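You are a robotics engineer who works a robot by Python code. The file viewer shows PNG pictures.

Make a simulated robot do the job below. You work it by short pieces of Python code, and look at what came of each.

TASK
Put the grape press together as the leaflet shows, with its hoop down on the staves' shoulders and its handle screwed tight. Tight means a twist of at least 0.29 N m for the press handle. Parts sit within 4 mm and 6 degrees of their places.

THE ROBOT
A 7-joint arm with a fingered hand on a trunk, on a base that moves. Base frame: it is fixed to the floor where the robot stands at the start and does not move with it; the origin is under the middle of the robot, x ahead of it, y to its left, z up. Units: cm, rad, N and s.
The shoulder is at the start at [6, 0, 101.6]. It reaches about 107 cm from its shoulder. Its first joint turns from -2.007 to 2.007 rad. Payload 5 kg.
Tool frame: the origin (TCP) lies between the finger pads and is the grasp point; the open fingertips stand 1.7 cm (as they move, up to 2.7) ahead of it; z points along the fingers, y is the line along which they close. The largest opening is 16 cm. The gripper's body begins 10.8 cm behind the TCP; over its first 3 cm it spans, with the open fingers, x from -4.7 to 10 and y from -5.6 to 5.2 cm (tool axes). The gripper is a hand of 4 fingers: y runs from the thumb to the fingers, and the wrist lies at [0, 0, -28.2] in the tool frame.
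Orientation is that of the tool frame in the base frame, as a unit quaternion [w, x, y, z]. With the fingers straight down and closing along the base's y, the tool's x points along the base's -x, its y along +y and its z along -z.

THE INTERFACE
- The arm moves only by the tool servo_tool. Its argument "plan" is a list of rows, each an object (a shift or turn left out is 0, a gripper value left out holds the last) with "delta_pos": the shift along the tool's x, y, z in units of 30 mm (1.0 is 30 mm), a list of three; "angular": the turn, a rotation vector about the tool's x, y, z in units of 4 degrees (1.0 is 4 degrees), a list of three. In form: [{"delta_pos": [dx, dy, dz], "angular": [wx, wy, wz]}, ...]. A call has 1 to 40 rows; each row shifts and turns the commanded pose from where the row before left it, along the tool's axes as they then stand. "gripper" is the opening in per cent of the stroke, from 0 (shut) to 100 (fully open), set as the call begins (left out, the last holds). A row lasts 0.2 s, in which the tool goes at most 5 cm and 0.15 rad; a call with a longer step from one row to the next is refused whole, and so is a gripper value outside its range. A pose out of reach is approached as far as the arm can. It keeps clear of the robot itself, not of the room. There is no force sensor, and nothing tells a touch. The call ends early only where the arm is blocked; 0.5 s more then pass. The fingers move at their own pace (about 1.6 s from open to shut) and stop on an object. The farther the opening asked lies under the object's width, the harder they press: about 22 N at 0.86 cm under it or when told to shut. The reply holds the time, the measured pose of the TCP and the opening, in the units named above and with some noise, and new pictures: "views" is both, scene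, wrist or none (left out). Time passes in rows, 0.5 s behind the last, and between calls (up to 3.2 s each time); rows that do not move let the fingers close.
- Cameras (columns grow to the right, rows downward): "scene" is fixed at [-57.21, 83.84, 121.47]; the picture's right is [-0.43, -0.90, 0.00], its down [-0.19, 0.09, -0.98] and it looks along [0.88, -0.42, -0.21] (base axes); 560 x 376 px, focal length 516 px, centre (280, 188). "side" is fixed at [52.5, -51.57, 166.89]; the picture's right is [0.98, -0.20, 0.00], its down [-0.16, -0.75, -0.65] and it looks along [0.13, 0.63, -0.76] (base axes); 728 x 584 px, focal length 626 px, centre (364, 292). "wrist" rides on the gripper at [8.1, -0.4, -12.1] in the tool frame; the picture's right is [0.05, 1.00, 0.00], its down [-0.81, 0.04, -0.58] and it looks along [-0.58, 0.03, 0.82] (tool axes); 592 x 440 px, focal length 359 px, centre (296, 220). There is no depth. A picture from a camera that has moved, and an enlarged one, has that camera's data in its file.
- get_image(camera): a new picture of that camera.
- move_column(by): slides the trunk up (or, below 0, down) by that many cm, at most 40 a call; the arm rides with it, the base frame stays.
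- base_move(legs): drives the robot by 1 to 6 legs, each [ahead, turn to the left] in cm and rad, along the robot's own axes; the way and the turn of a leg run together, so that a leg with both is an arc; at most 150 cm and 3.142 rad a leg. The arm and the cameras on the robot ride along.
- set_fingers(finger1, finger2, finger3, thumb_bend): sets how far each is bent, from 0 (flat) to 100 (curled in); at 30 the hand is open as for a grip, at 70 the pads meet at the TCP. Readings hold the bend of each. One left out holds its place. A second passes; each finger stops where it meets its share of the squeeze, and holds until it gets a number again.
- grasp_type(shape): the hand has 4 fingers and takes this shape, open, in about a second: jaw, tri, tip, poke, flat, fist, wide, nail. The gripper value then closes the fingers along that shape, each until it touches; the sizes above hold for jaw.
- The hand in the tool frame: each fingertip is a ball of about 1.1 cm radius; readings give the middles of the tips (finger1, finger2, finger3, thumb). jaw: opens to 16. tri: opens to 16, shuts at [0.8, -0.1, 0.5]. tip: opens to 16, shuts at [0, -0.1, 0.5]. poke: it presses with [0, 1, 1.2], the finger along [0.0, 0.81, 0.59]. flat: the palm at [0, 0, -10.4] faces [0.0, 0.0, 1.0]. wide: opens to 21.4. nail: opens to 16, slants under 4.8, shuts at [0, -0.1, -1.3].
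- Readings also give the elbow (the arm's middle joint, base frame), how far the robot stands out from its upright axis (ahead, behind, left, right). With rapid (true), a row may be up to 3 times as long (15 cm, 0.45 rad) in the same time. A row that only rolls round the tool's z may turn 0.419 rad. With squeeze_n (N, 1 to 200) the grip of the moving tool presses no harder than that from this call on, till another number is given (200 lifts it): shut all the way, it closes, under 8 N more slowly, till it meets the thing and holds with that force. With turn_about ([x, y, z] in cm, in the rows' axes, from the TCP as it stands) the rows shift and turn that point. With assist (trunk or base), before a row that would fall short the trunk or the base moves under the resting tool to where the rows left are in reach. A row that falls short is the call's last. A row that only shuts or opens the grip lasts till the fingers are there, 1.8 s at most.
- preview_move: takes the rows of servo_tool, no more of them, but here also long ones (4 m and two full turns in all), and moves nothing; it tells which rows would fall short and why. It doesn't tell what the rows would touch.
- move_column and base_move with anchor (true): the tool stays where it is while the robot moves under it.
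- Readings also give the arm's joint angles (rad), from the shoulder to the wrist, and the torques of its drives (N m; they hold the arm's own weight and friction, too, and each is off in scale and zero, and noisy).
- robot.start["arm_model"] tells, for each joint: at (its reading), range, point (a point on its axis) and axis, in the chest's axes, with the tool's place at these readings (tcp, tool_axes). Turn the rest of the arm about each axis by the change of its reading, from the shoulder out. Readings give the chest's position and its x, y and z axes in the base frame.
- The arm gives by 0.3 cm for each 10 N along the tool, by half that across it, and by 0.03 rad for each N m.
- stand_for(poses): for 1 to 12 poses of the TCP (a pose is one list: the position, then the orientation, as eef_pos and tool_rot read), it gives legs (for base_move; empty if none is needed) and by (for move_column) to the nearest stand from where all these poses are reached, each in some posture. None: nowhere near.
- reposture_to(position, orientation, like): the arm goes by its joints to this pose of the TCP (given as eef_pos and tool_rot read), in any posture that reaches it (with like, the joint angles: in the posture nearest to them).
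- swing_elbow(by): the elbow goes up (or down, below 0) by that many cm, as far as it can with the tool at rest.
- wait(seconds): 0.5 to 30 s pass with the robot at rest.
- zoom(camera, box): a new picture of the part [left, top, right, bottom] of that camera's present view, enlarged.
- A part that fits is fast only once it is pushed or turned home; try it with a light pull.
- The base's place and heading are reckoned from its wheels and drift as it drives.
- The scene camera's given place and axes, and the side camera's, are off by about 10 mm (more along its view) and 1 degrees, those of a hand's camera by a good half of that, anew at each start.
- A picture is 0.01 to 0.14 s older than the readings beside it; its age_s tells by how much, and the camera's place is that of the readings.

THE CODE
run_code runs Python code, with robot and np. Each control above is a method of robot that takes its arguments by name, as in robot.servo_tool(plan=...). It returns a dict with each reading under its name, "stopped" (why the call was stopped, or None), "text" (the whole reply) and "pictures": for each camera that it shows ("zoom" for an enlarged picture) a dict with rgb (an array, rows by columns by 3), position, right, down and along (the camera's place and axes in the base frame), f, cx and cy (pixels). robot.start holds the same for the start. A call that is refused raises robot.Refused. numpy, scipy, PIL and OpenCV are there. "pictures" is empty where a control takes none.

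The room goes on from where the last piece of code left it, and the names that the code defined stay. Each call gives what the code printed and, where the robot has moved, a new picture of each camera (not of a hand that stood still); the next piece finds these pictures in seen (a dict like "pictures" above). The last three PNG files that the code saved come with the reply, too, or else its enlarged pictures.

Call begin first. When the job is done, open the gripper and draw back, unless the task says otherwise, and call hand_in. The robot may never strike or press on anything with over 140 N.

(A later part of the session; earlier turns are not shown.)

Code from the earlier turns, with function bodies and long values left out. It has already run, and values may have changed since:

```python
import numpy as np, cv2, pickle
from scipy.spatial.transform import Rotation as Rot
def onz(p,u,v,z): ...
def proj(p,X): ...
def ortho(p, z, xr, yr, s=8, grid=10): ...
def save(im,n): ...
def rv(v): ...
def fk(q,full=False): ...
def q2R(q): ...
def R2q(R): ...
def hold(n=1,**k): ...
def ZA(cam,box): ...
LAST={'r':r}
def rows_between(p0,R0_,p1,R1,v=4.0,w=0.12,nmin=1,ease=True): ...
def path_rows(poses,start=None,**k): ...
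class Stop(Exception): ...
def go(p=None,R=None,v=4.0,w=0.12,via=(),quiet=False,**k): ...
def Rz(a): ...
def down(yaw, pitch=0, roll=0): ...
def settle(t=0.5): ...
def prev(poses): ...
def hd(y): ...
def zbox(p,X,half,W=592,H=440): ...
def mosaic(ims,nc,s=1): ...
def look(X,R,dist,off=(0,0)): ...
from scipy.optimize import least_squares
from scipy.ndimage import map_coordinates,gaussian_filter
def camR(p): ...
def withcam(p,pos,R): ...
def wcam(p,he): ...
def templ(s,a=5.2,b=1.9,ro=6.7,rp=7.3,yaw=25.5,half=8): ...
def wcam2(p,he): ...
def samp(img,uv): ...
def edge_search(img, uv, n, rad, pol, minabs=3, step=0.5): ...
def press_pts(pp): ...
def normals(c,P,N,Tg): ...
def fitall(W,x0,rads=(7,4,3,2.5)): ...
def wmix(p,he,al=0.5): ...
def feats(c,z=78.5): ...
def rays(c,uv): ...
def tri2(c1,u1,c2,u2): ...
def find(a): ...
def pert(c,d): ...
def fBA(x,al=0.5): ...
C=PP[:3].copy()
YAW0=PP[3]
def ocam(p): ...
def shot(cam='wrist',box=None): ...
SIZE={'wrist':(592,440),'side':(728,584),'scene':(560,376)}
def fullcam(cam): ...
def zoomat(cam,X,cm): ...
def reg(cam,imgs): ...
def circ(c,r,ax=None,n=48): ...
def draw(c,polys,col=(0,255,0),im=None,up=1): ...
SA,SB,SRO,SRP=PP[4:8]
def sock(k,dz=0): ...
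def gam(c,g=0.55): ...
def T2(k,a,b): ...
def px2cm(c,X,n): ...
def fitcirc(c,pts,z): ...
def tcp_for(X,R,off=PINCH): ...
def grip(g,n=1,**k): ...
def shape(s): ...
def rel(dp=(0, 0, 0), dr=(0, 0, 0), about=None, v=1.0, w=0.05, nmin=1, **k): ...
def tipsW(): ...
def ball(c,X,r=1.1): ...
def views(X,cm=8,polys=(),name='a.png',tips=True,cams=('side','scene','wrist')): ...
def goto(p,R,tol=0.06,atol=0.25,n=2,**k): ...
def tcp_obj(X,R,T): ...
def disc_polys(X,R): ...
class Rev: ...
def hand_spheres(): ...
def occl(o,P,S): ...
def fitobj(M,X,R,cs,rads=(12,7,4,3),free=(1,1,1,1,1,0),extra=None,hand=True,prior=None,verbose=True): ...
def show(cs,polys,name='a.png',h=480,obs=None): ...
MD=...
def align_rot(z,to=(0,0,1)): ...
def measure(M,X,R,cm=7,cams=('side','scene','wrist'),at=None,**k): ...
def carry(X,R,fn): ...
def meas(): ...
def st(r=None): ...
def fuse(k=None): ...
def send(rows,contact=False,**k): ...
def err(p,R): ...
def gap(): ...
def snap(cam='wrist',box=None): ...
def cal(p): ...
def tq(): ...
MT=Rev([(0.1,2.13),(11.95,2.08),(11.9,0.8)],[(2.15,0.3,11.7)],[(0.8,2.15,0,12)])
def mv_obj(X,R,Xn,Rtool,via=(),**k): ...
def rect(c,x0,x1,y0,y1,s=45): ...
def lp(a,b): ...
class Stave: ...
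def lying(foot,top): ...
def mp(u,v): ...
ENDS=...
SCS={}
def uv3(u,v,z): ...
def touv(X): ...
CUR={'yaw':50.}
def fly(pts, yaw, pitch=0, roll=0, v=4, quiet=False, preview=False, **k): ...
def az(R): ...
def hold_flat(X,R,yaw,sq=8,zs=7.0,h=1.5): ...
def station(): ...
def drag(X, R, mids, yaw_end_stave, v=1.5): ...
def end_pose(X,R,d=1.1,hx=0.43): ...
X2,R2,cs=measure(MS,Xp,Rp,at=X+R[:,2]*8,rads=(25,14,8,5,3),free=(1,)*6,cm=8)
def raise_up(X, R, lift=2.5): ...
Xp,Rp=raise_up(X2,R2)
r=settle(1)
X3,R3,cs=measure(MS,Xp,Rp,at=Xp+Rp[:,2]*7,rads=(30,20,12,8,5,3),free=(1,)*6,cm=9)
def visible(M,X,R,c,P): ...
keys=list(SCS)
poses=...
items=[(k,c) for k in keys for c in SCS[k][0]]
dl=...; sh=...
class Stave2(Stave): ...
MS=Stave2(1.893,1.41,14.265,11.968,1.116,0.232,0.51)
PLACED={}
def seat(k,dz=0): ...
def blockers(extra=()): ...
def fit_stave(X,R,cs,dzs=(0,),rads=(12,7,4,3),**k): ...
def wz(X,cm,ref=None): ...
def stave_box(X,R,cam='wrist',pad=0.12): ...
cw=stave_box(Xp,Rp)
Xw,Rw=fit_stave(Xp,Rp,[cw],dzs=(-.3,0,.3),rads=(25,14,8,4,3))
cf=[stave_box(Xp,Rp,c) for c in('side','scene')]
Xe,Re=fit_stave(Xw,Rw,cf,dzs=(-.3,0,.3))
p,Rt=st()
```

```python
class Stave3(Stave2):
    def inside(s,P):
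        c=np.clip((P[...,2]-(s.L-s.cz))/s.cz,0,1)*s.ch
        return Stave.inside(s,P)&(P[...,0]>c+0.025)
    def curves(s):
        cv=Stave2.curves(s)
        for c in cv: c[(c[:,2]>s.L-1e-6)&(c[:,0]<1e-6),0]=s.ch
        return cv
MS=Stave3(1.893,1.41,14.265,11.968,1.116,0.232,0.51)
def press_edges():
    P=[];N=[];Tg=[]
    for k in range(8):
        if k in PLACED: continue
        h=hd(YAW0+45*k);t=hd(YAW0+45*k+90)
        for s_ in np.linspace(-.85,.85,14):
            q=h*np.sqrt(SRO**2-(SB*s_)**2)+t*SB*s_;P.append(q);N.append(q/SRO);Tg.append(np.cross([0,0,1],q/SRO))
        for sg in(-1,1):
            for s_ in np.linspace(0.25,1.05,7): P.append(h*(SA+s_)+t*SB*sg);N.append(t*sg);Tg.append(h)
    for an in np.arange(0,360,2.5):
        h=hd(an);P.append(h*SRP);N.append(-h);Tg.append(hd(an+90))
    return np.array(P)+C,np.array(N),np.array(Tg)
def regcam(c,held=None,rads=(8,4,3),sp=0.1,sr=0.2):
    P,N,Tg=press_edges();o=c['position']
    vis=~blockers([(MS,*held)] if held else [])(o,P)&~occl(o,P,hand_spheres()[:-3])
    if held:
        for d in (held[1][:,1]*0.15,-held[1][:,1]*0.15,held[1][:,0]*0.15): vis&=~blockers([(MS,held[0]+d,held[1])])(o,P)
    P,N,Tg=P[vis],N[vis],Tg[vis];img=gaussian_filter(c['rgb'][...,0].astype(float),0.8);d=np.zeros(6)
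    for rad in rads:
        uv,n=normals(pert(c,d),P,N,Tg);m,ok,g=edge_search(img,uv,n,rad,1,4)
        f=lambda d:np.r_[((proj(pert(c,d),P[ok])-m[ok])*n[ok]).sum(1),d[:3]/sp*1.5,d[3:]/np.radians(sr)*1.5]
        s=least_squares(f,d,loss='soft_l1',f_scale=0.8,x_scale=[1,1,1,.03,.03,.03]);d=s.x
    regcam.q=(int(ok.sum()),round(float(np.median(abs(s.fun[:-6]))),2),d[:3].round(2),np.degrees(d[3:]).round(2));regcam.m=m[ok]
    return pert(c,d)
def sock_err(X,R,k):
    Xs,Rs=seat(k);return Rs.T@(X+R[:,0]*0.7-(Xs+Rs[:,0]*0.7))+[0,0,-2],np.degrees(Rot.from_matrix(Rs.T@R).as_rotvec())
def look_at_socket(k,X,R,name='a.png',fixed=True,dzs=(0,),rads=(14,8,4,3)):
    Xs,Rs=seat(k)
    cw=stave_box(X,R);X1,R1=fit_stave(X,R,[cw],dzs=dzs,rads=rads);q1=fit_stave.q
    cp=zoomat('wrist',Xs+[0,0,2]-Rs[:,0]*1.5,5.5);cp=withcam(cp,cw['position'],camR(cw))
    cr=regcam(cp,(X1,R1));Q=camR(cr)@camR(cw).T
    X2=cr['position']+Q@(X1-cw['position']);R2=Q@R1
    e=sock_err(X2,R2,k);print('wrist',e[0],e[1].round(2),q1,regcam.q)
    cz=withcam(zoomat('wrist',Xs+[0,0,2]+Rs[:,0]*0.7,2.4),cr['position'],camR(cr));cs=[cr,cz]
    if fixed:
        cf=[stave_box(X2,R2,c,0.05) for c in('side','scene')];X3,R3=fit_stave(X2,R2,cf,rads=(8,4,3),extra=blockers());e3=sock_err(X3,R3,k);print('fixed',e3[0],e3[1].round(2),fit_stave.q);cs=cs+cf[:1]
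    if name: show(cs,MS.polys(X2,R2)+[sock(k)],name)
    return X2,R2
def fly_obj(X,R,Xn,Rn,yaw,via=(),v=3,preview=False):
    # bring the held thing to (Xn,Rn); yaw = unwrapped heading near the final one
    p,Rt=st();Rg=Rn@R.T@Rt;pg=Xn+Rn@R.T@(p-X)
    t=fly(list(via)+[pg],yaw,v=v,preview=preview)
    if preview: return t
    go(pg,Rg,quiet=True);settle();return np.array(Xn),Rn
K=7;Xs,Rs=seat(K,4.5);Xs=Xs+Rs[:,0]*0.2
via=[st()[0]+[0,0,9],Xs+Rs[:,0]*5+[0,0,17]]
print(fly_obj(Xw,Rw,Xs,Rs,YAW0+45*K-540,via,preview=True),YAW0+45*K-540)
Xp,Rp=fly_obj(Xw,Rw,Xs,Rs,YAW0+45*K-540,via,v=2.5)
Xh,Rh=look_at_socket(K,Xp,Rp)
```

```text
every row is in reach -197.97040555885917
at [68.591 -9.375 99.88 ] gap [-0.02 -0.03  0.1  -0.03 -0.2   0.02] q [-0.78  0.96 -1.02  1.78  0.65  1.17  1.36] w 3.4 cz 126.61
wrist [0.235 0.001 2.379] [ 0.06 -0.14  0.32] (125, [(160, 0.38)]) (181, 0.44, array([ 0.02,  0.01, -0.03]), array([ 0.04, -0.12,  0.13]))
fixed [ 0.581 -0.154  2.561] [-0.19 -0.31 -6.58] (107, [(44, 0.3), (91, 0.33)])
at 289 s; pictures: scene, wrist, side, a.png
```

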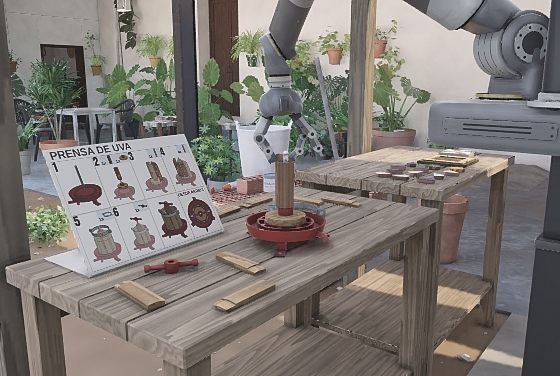

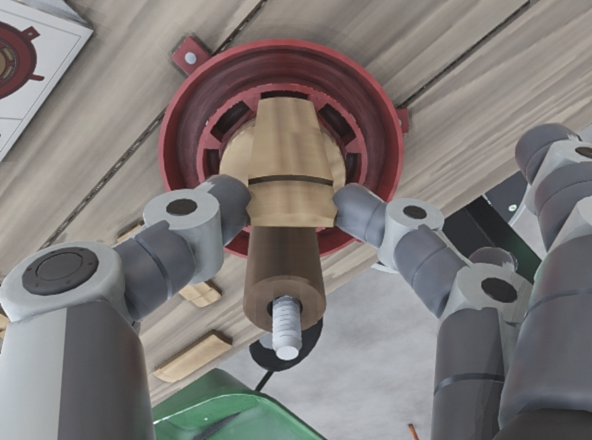

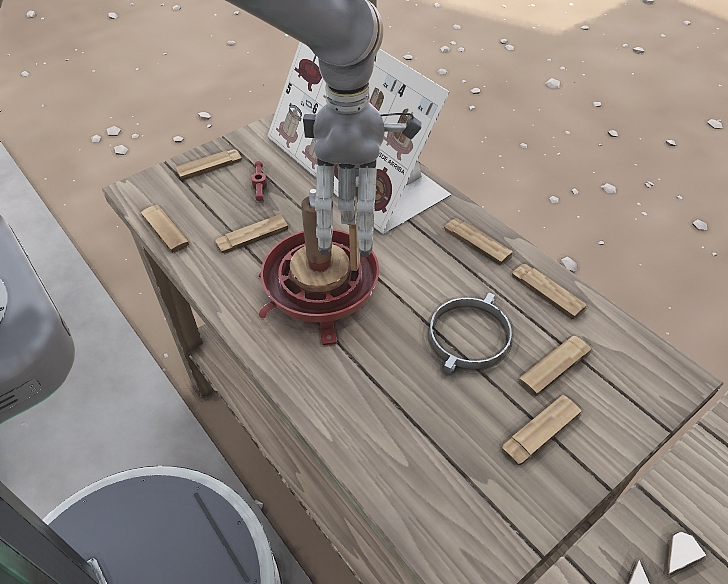

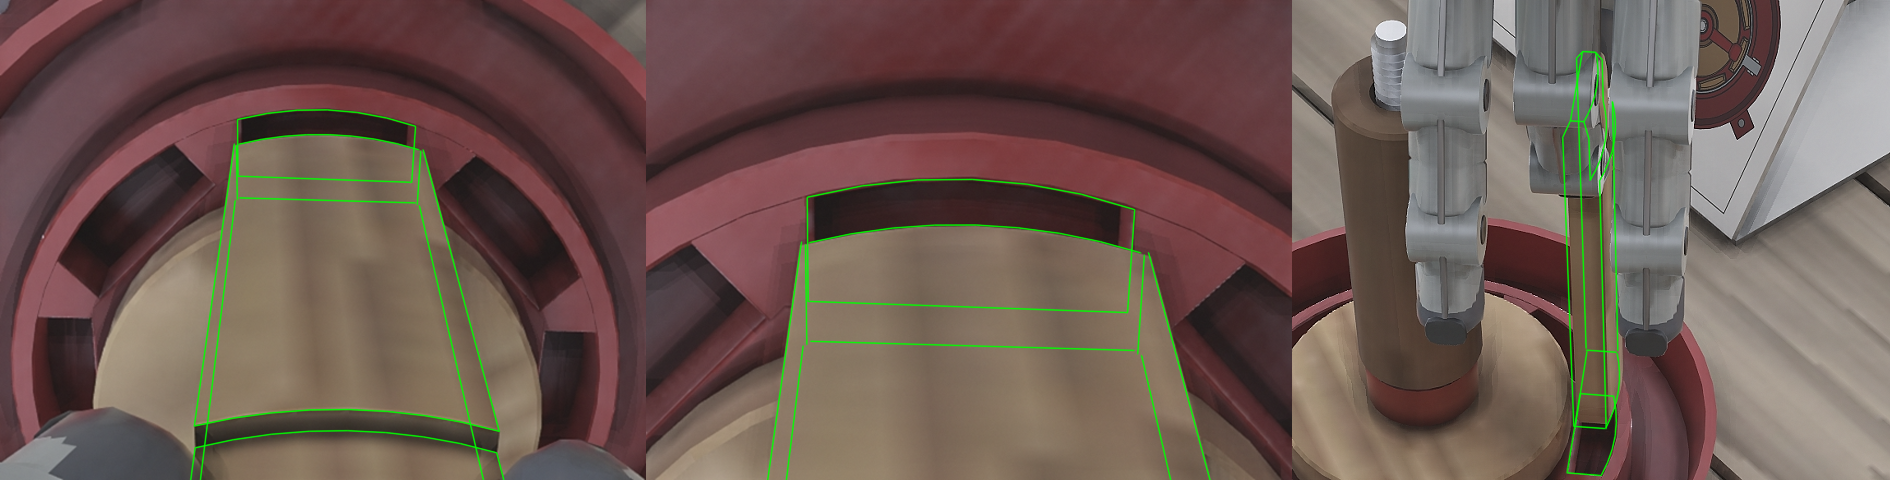

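```python
def target(k,h,lean=0,rad=0,lat=0):
    # foot middle at height h over the socket's mouth; top leaning outward by lean degrees
    Xs,Rs=seat(k,2+h);Rn=Rs@rv([0,np.radians(lean),0]);return Xs+Rs[:,0]*(0.7+rad)+Rs[:,1]*lat-Rn[:,0]*0.7,Rn
def nudge(X,R,Xn,Rn,v=0.5,contact=False):
    dr=np.degrees(Rot.from_matrix(Rn@R.T).as_rotvec());rel(Xn-X,dr,about=X,v=v,w=0.03,contact=contact);return np.array(Xn),Rn
for h in (0.9,0.35):
    Xp,Rp=nudge(Xh,Rh,*target(K,h));settle()
    Xh,Rh=look_at_socket(K,Xp,Rp,fixed=False,rads=(8,4,3))
cs=[zoomat('side',Xh,2),zoomat('scene',Xh,2)];show(cs,MS.polys(Xh,Rh)+[sock(K)],'b.png',h=700)
```

```text
wrist [-0.024  0.551  0.88 ] [ 2.78 -0.    0.  ] (128, [(160, 0.48)]) (177, 0.45, array([ 0.  ,  0.01, -0.03]), array([ 0.05, -0.06, -0.02]))
wrist [-0.106 -0.062  0.382] [-0.02  0.19 -0.14] (119, [(155, 0.37)]) (173, 0.42, array([-0.02,  0.02, -0.  ]), array([ 0.02,  0.03, -0.01]))
at 292 s; pictures: scene, wrist, side, a.png, b.png
```

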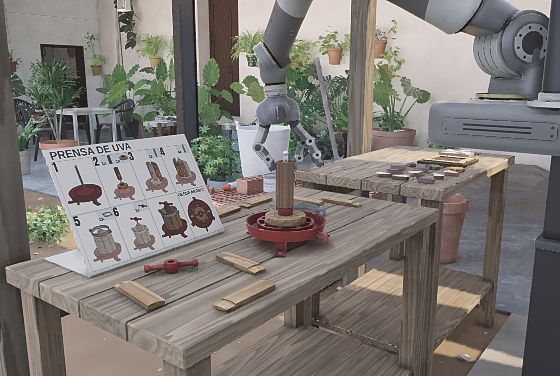

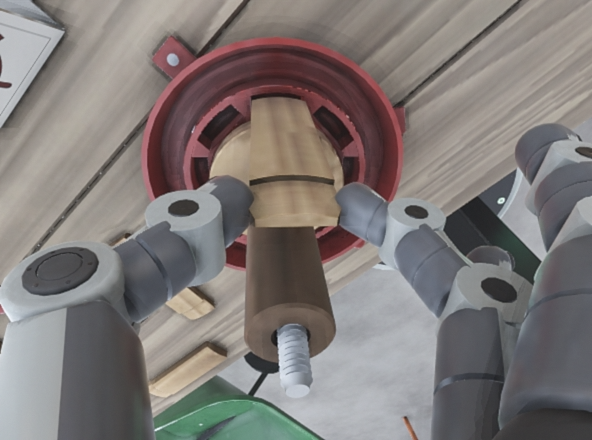

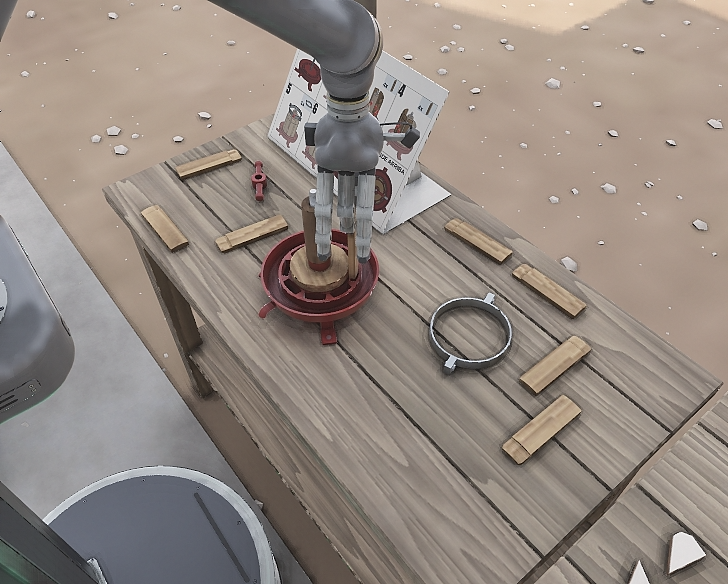

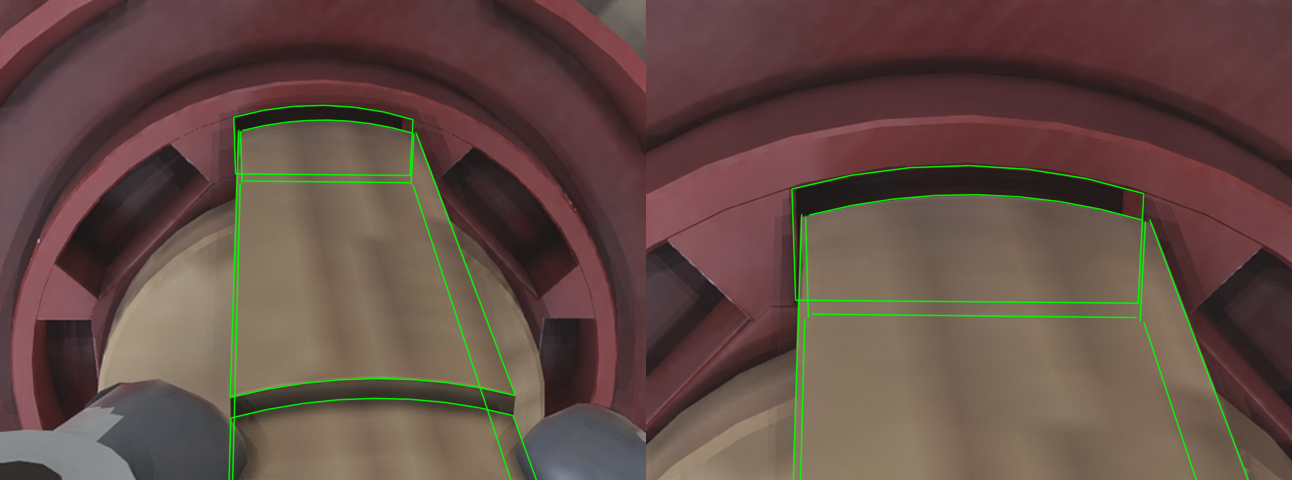

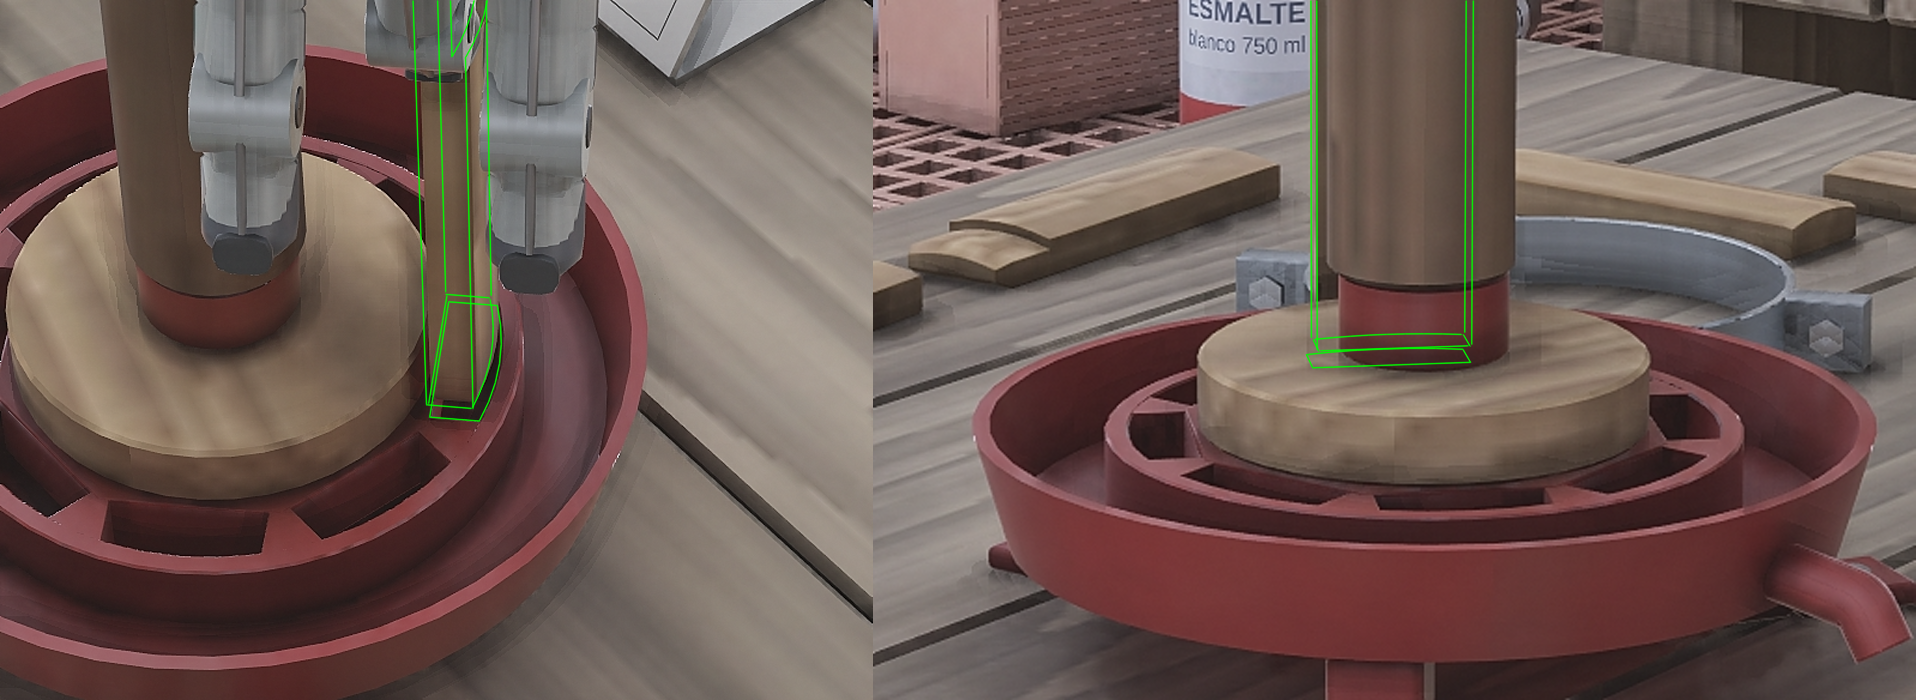

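```python
for i in range(4):
    r=settle(1.5);print(r['t'],r['width'],r['bend'],r['fingertips'][1],r['fingertips'][3])
    Xh,Rh=look_at_socket(K,Xh,Rh,fixed=False,rads=(8,4,3))
```

```text
293.8 3.25 [27.0, 62.0, 27.0, 61.0] [0.07, 2.57, 0.6] [-0.01, -2.9, 0.37]
wrist [-0.11  -0.198  0.356] [-0.89  0.17 -0.12] (131, [(161, 0.35)]) (178, 0.48, array([-0.02,  0.05,  0.01]), array([-0.02,  0.03,  0.02]))
295.3 3.25 [27.0, 62.0, 27.0, 61.0] [0.07, 2.57, 0.6] [-0.01, -2.9, 0.37]
wrist [-0.112 -0.193  0.344] [-0.86  0.17 -0.11] (126, [(159, 0.41)]) (179, 0.46, array([-0.02,  0.05,  0.  ]), array([-0.02,  0.04,  0.01]))
296.8 3.25 [27.0, 62.0, 27.0, 61.0] [0.07, 2.57, 0.6] [-0.01, -2.9, 0.37]
wrist [-0.111 -0.196  0.349] [-0.88  0.17 -0.12] (122, [(156, 0.38)]) (179, 0.47, array([-0.02,  0.05,  0.01]), array([-0.02,  0.04,  0.02]))
298.3 3.31 [27.0, 63.0, 27.0, 61.0] [-0.04, 2.53, 0.59] [-0.02, -2.98, 0.36]
wrist [-0.11  -0.395  0.359] [-1.93  0.18 -0.2 ] (119, [(156, 0.38)]) (179, 0.46, array([-0.02,  0.04,  0.01]), array([-0.01,  0.03,  0.01]))
at 298 s; pictures: scene, wrist, side, a.png
```

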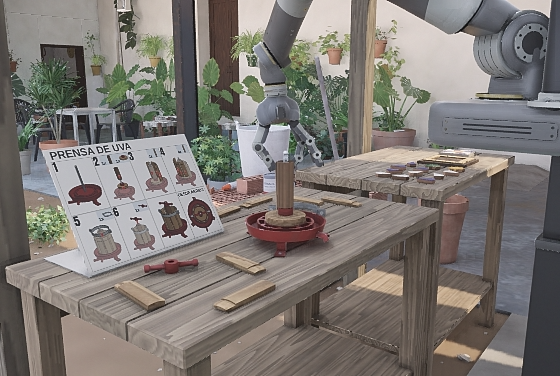

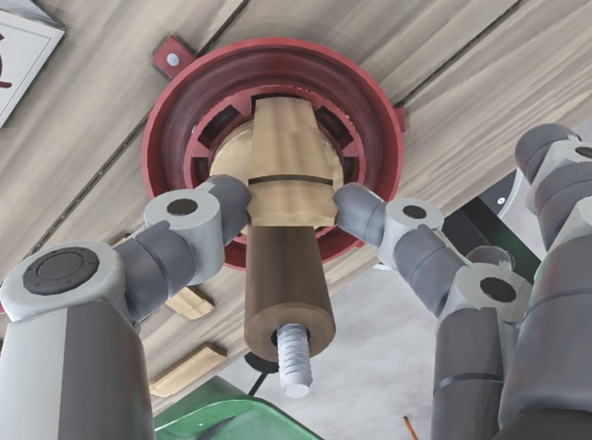

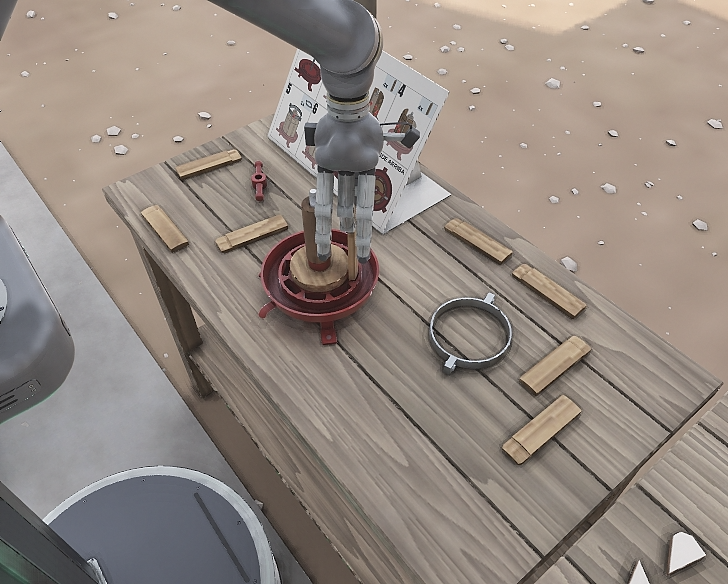

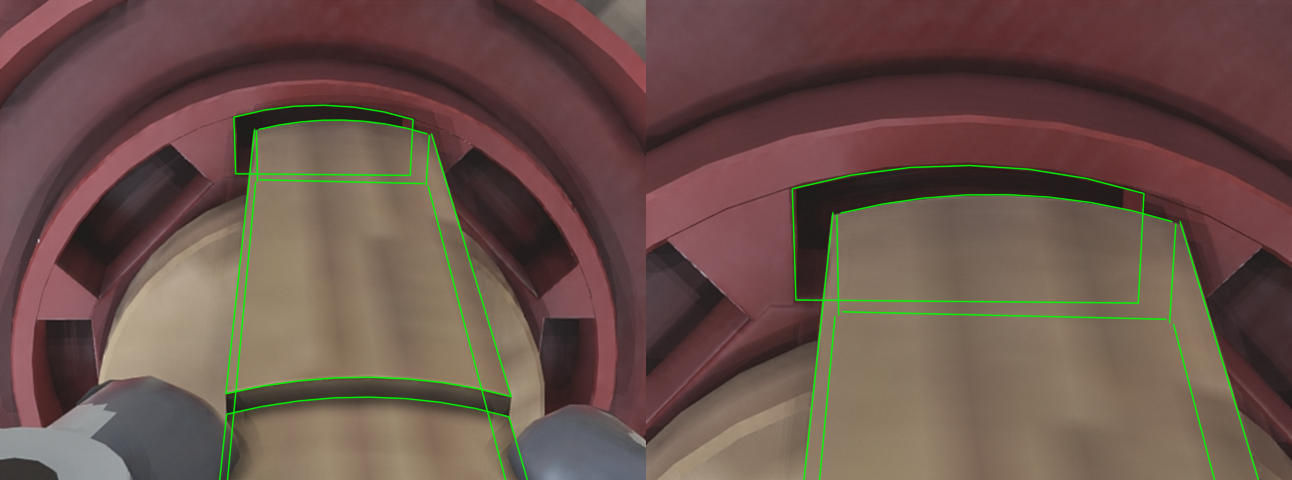

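```python
def obj_path(X,R,steps,**k):
    # steps: list of (Xn,Rn,nrows) for the held thing
    p,Rt=st();T=R.T@(p-X);Q=R.T@Rt;rows=[]
    for Xn,Rn,n in steps:
        pn,Rtn=Xn+Rn@T,Rn@Q;rows+=rows_between(p,Rt,pn,Rtn,v=5,w=0.14,nmin=n,ease=False);p,Rt=pn,Rtn
    send(rows,**k);return np.array(steps[-1][0]),steps[-1][1]
RB=-0.03
Xp,Rp=obj_path(Xh,Rh,[(*target(K,0.25,0,RB),2),(*target(K,0.2,0,RB),1),(*target(K,-0.3,0,RB),3)],contact=True)
print(gap(),LAST['r']['width'],tq())
Xh,Rh=look_at_socket(K,Xp,Rp,fixed=False,rads=(8,4,3))
cs=[zoomat('side',Xh,2)];show(cs,[],'b.png',h=700)
```

```text
[ 0.02 -0.14 -0.02  0.16 -0.11 -0.18] 3.31 [  1.1  -26.62  -6.96  -4.31   0.04  -0.12   0.16]
wrist [ 0.008 -0.086 -0.277] [-0.53  0.11 -0.14] (124, [(159, 0.42)]) (155, 0.38, array([ 0.02, -0.01,  0.02]), array([ 0.01,  0.02, -0.07]))
at 300 s; pictures: scene, wrist, side, a.png, b.png
```

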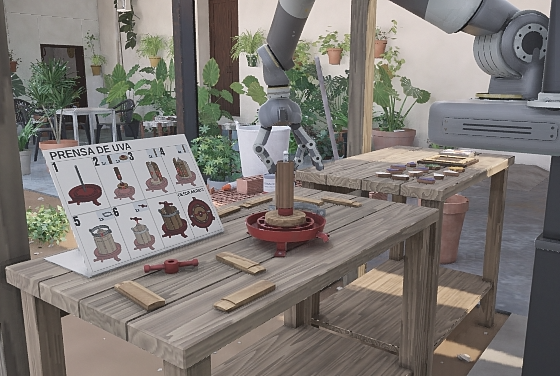

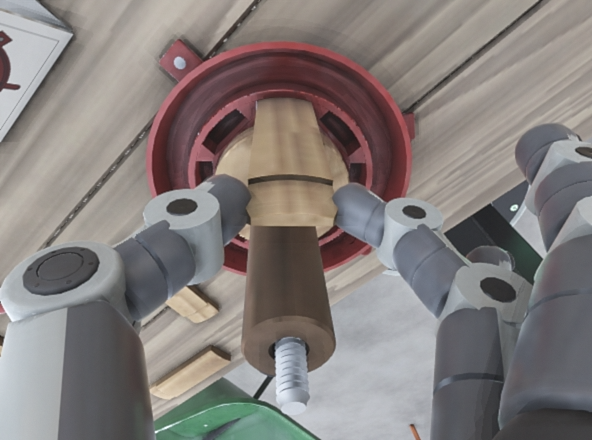

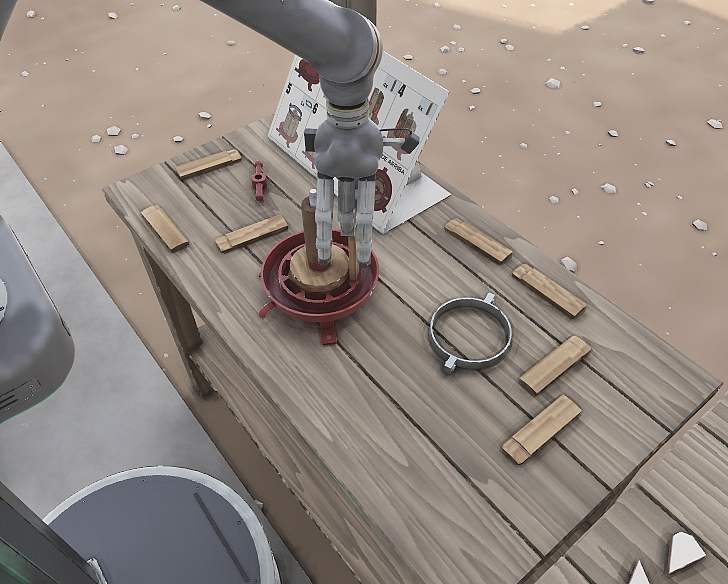

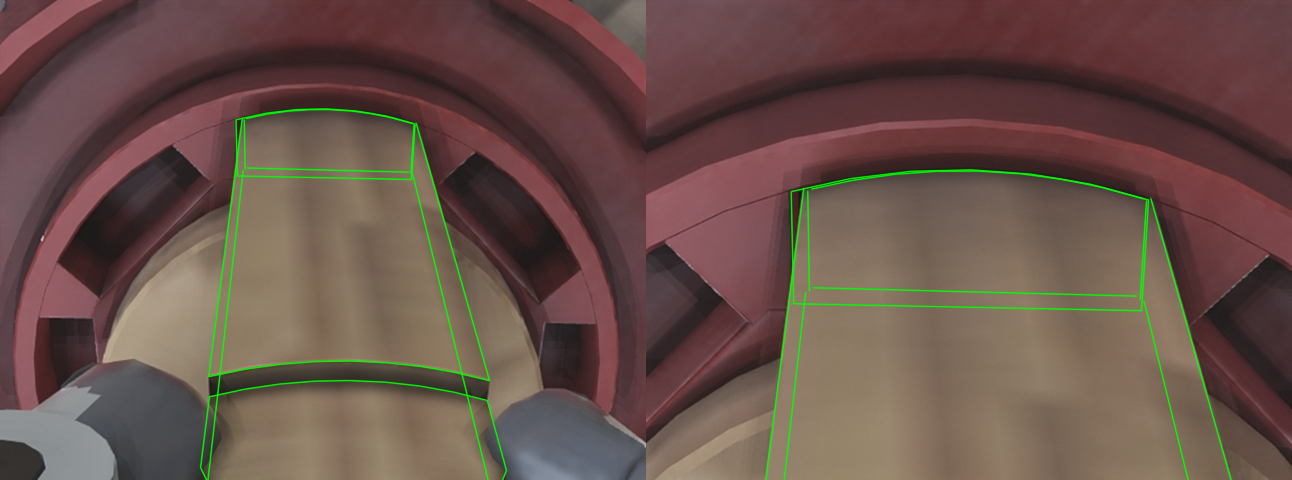

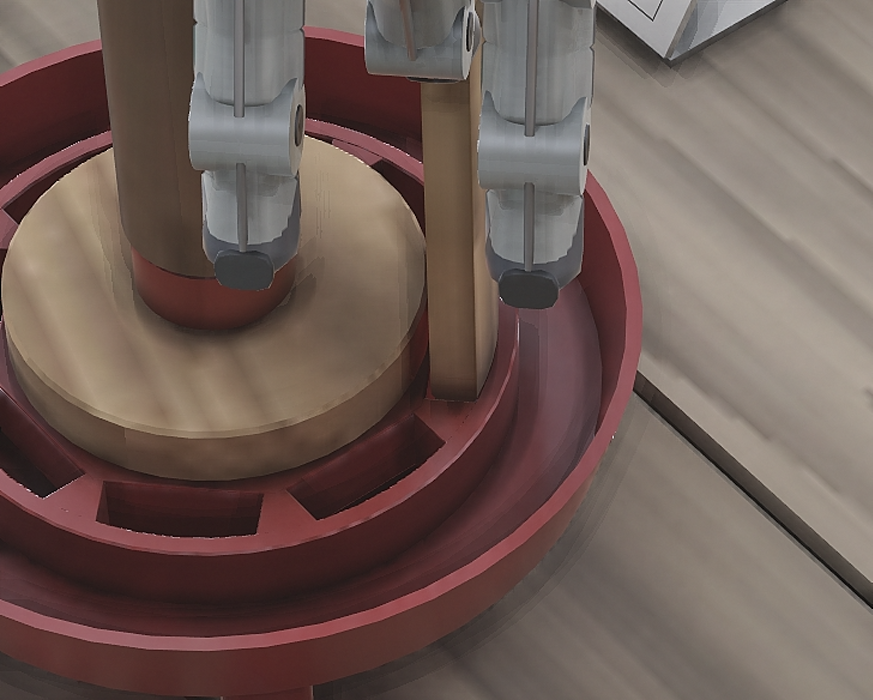

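```python
def inhand(X,R):
    p,Rt=st();return Rt.T@(X+R[:,2]*13.2+R[:,0]*0.42-p),np.degrees(Rot.from_matrix(Rt.T@R@np.diag([1,-1,-1])).as_rotvec())
print(inhand(Xh,Rh))
def target2(k,h,lean,rad=0,lat=0):
    # lean about the middle of the engaged part
    X,R=target(k,h,lean,rad,lat);return X-seat(k)[1][:,0]*np.tan(np.radians(lean))*max(0,-h)/2,R
Xp,Rp=obj_path(Xh,Rh,[(*target2(K,-0.6,3,RB),3),(*target2(K,-1.0,4.3,RB),3)],contact=True)
print(gap(),LAST['r']['width'],tq())
MS_full=MS
class StaveTop(Stave3):
    def pts(s,o):
        P,T=Stave3.pts(s,o);k=P[:,2]>2.3;return P[k],T[k]
MSt=StaveTop(1.893,1.41,14.265,11.968,1.116,0.232,0.51)
MS=MSt;Xh,Rh=look_at_socket(K,Xp,Rp,fixed=False,rads=(8,4,3));MS=MS_full;print(inhand(Xh,Rh))
cs=[stave_box(Xh,Rh,'side',0.05)];show(cs,MS.polys(Xh,Rh),'b.png',h=700)
```

```text
(array([-0.128, -0.117,  0.452]), array([ 3.181, -1.206, -0.012]))
[-0.02 -0.03  0.02 -0.11 -0.09  0.13] 3.31 [  0.56 -27.8   -6.68  -4.02  -0.03   0.23   0.15]
wrist [-0.01  -0.017 -1.   ] [-0.04  3.7   0.17] (103, [(125, 0.28)]) (154, 0.32, array([-0.02,  0.03,  0.05]), array([0.01, 0.  , 0.11]))
(array([-0.208, -0.11 ,  0.451]), array([ 3.139, -0.602, -0.163]))
at 301 s; pictures: scene, wrist, side, a.png, b.png
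```

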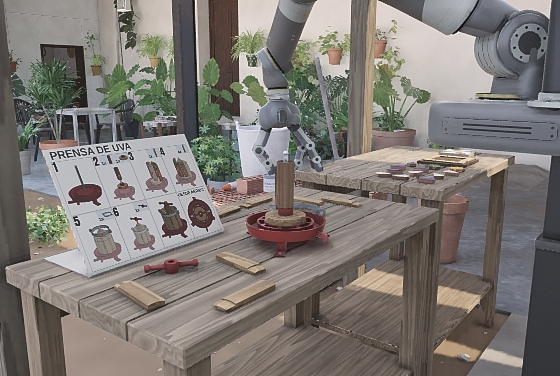

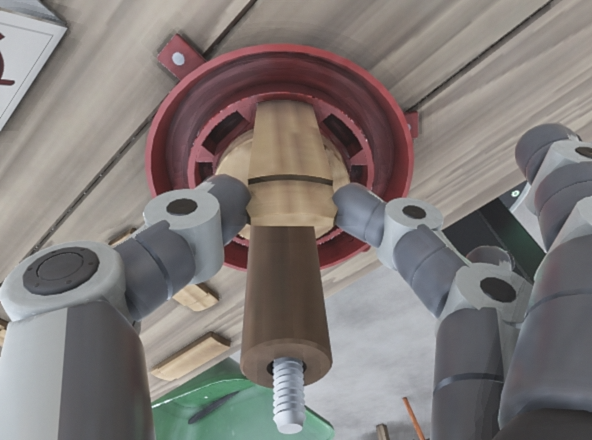

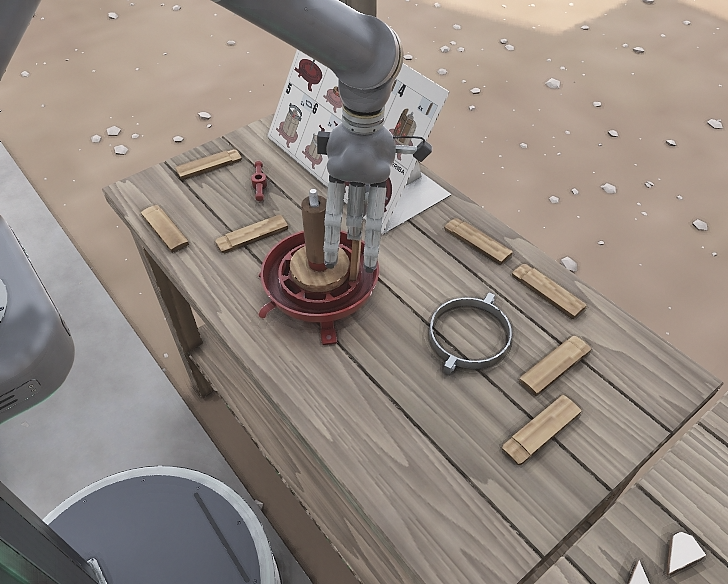

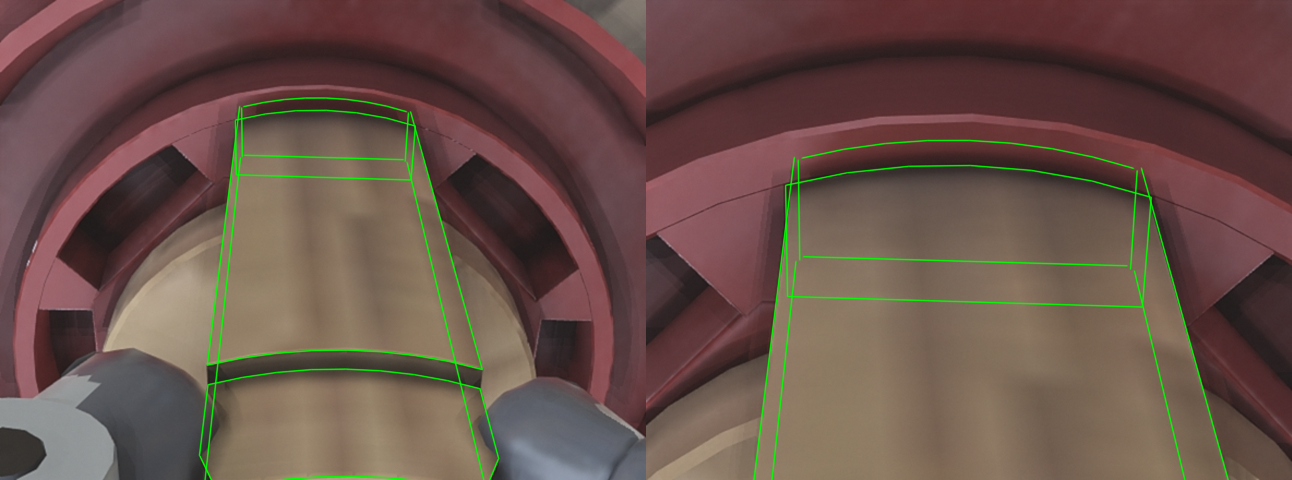

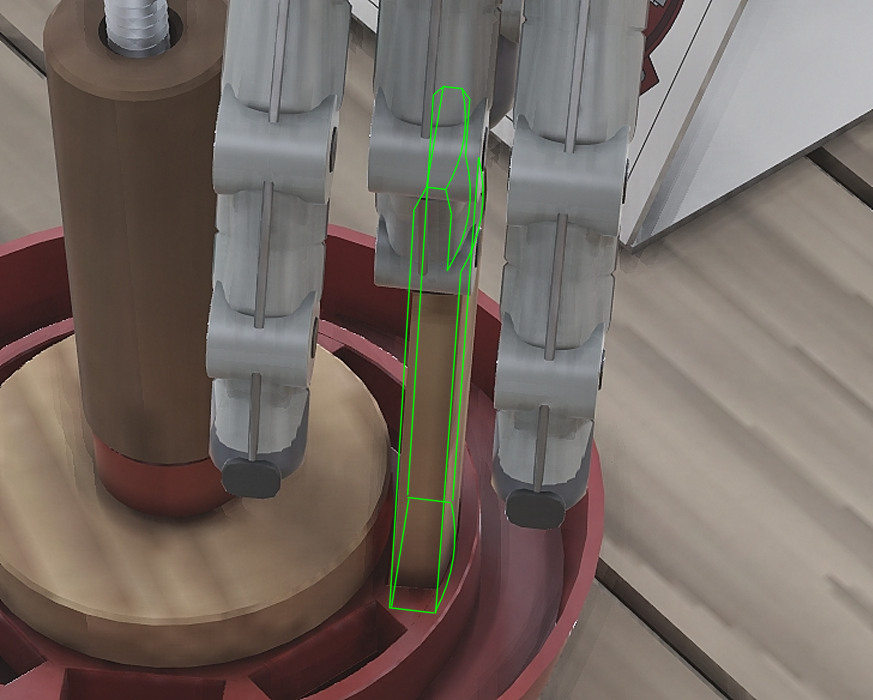

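```python
r=grip(27,contact=True);print(r['width']);settle()
rel([0,0,3.5],v=1);settle()
def check_seat(k,name='a.png',cams=('side','scene')):
    Xs,Rs=seat(k);global MS
    MS=MSt
    try:
        cw=stave_box(Xs,Rs);cp=withcam(zoomat('wrist',Xs+[0,0,2]-Rs[:,0]*1.5,5.5),cw['position'],camR(cw))
        cr=regcam(cp,(Xs,Rs));cw=withcam(cw,cr['position'],camR(cr))
        cs=[cw]+[stave_box(Xs,Rs,c,0.05) for c in cams]
        X,R=fit_stave(Xs,Rs,cs[:1],dzs=(0,0.5,1.0),rads=(20,12,7,4,3),extra=blockers())
    finally: MS=MS_full
    e=sock_err(X,R,k);print('seat',k,e[0]+[0,0,2],e[1].round(2),'top',Rs.T@(X+R[:,2]*14.265-Xs)-[0,0,14.265],fit_stave.q)
    if name: show(cs,MS.polys(Xs,Rs),name)
    return X,R
Xq,Rq=check_seat(K)
```

```text
4.26
seat 7 [ 0.092 -0.009 -0.112] [ 0.04 -4.05  0.  ] top [-0.914 -0.019 -0.197] (109, [(120, 0.23)])
at 305 s; pictures: scene, wrist, side, a.png
```

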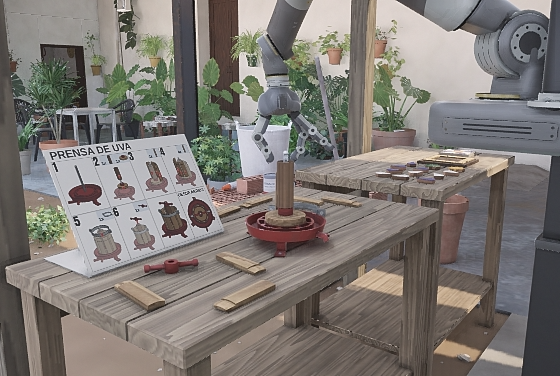

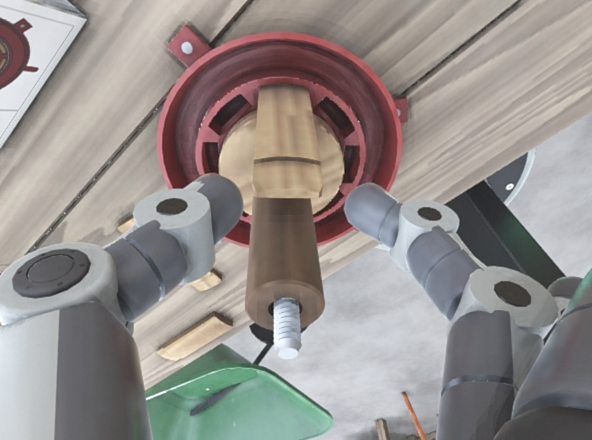

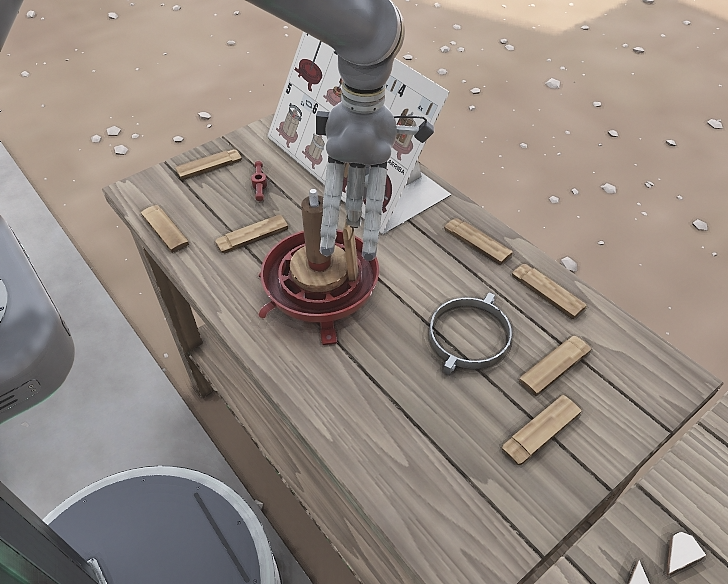

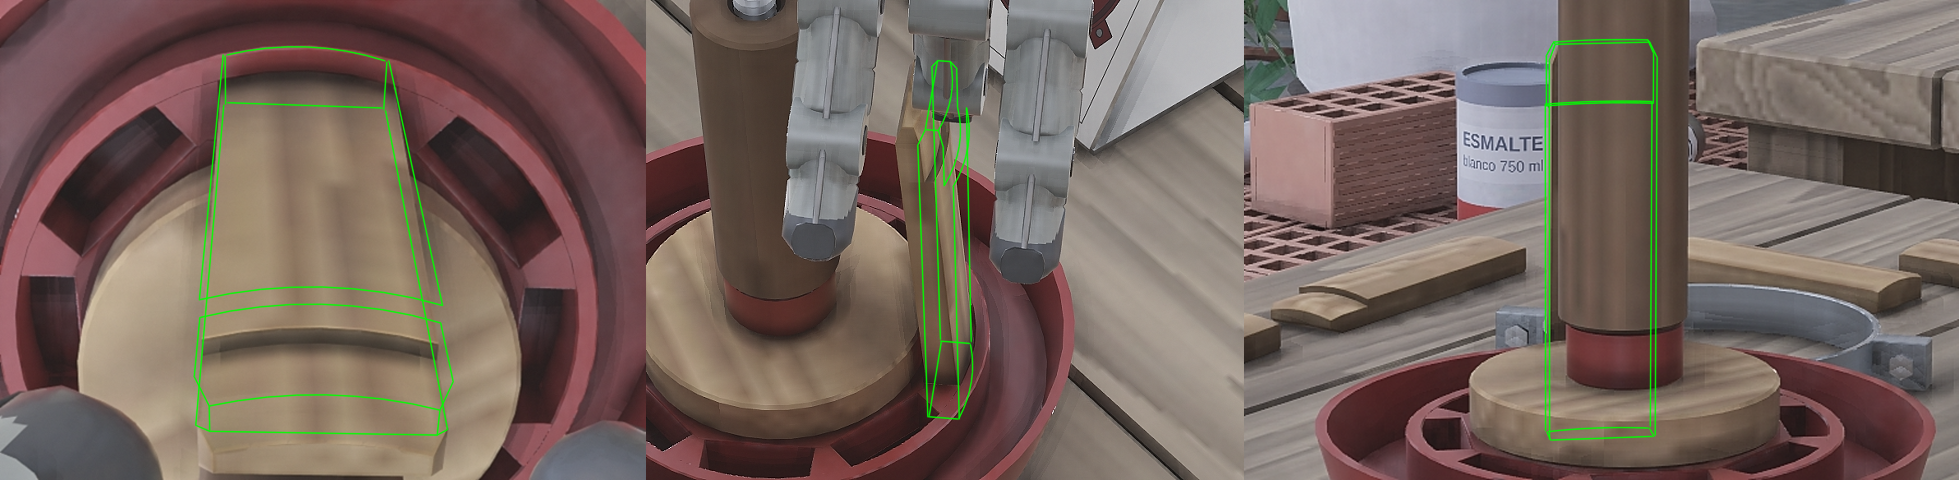

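```python
settle(2);Xq,Rq=check_seat(K,None)
rel([0,0,3],v=1.5);settle()
Xq,Rq=check_seat(K,None)
c=stave_box(Xq,Rq,'side',0.05);X_,R_=fit_stave(Xq,Rq,[c],rads=(6,4,3),free=(1,0,1,0,1,0),extra=blockers());print(sock_err(X_,R_,K),fit_stave.q)
show([c,zoomat('side',Xq+[0,0,2],2)],[p for p in MS.polys(*seat(K))][:1],'b.png',h=700)
```

```text
seat 7 [ 0.091 -0.007 -0.108] [ 0.05 -4.05 -0.03] top [-0.916 -0.019 -0.193] (108, [(118, 0.22)])
seat 7 [ 0.085 -0.006 -0.124] [ 0.08 -4.02 -0.02] top [-0.912 -0.026 -0.208] (96, [(104, 0.15)])
(array([ 0.1  , -0.006, -1.895]), array([ 0.081, -3.629, -0.025])) (165, [(197, 0.31)])
at 309 s; pictures: scene, wrist, side, b.png
```

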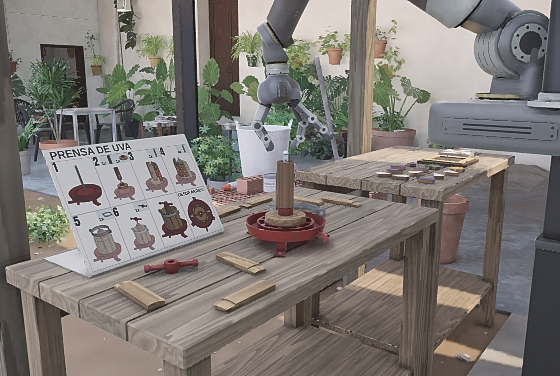

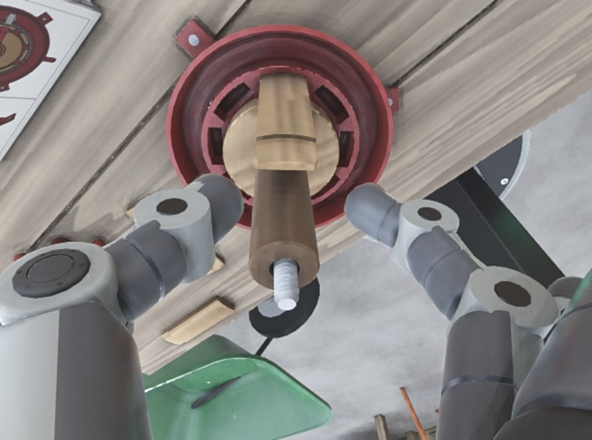

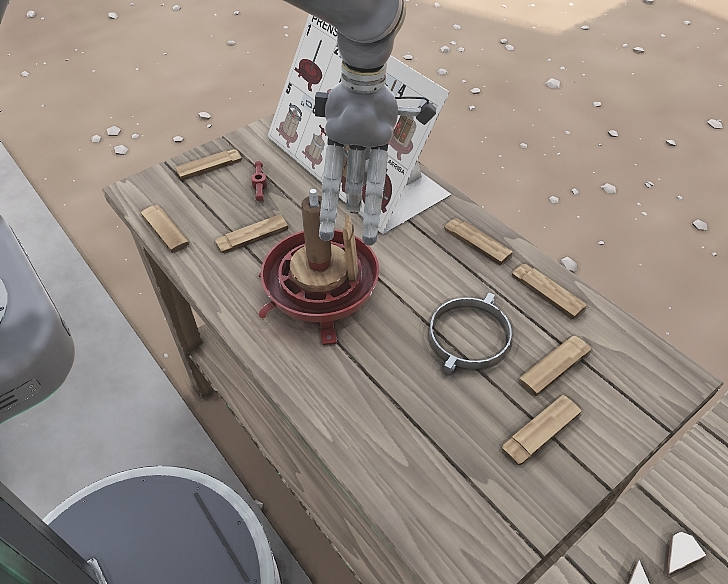

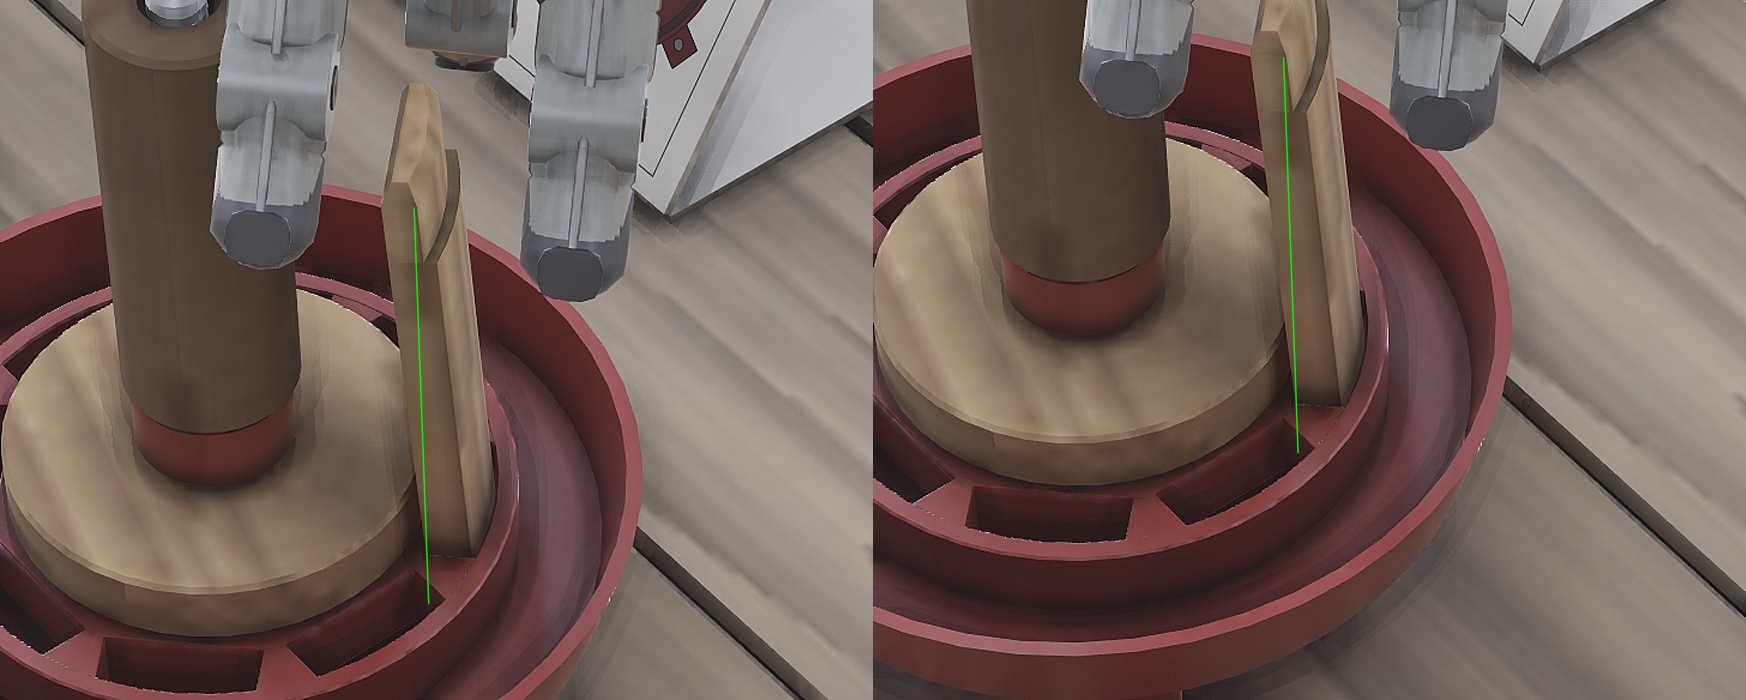

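```python
def yawk(k):
    y=YAW0+45*k-180
    while y>80: y-=360
    return y
def right_up(k,r0=3.4,r1=4.25,ztip=96.25,zsafe=100.0,v=0.1):
    h=hd(YAW0+45*k);y=yawk(k);Rg=down(y);off=np.array([0,-0.15,0.42])
    P=lambda r,z:tcp_for(np.r_[(C+h*r)[:2],z],Rg,off)
    fly([P(r0+1.2,zsafe+0.5),P(r0+0.2,zsafe-1.5)],y,v=2.5,quiet=True)
    go(P(r0,ztip),Rg,v=0.8,quiet=True)
    go(P(r1,ztip),Rg,v=v,quiet=True,contact=True)
    go(P(r1-0.3,ztip+0.6),Rg,v=0.3,quiet=True,contact=True)
    go(P(r1+0.8,zsafe+1),Rg,v=1.5,quiet=True,via=[(P(r1-0.3,ztip+2.5),Rg)])
r=grip(3);print(r['width'],r['fingertips'],[yawk(k) for k in range(8)])
right_up(K);settle(2)
Xq,Rq=check_seat(K)
```

```text
0.58 [[2.99, 12.37, -1.44], [-0.05, 1.03, 0.46], [-2.99, 12.26, -1.33], [-0.02, -1.4, 0.19]] [np.float64(-152.97040555885917), np.float64(-107.97040555885917), np.float64(-62.97040555885917), np.float64(-17.97040555885917), np.float64(27.02959444114083), np.float64(72.02959444114083), np.float64(-242.97040555885917), np.float64(-197.97040555885917)]
seat 7 [ 0.036 -0.01  -0.131] [ 0.08 -0.33 -0.04] top [-0.045 -0.03  -0.136] (128, [(139, 0.28)])
at 320 s; pictures: scene, wrist, side, a.png
```

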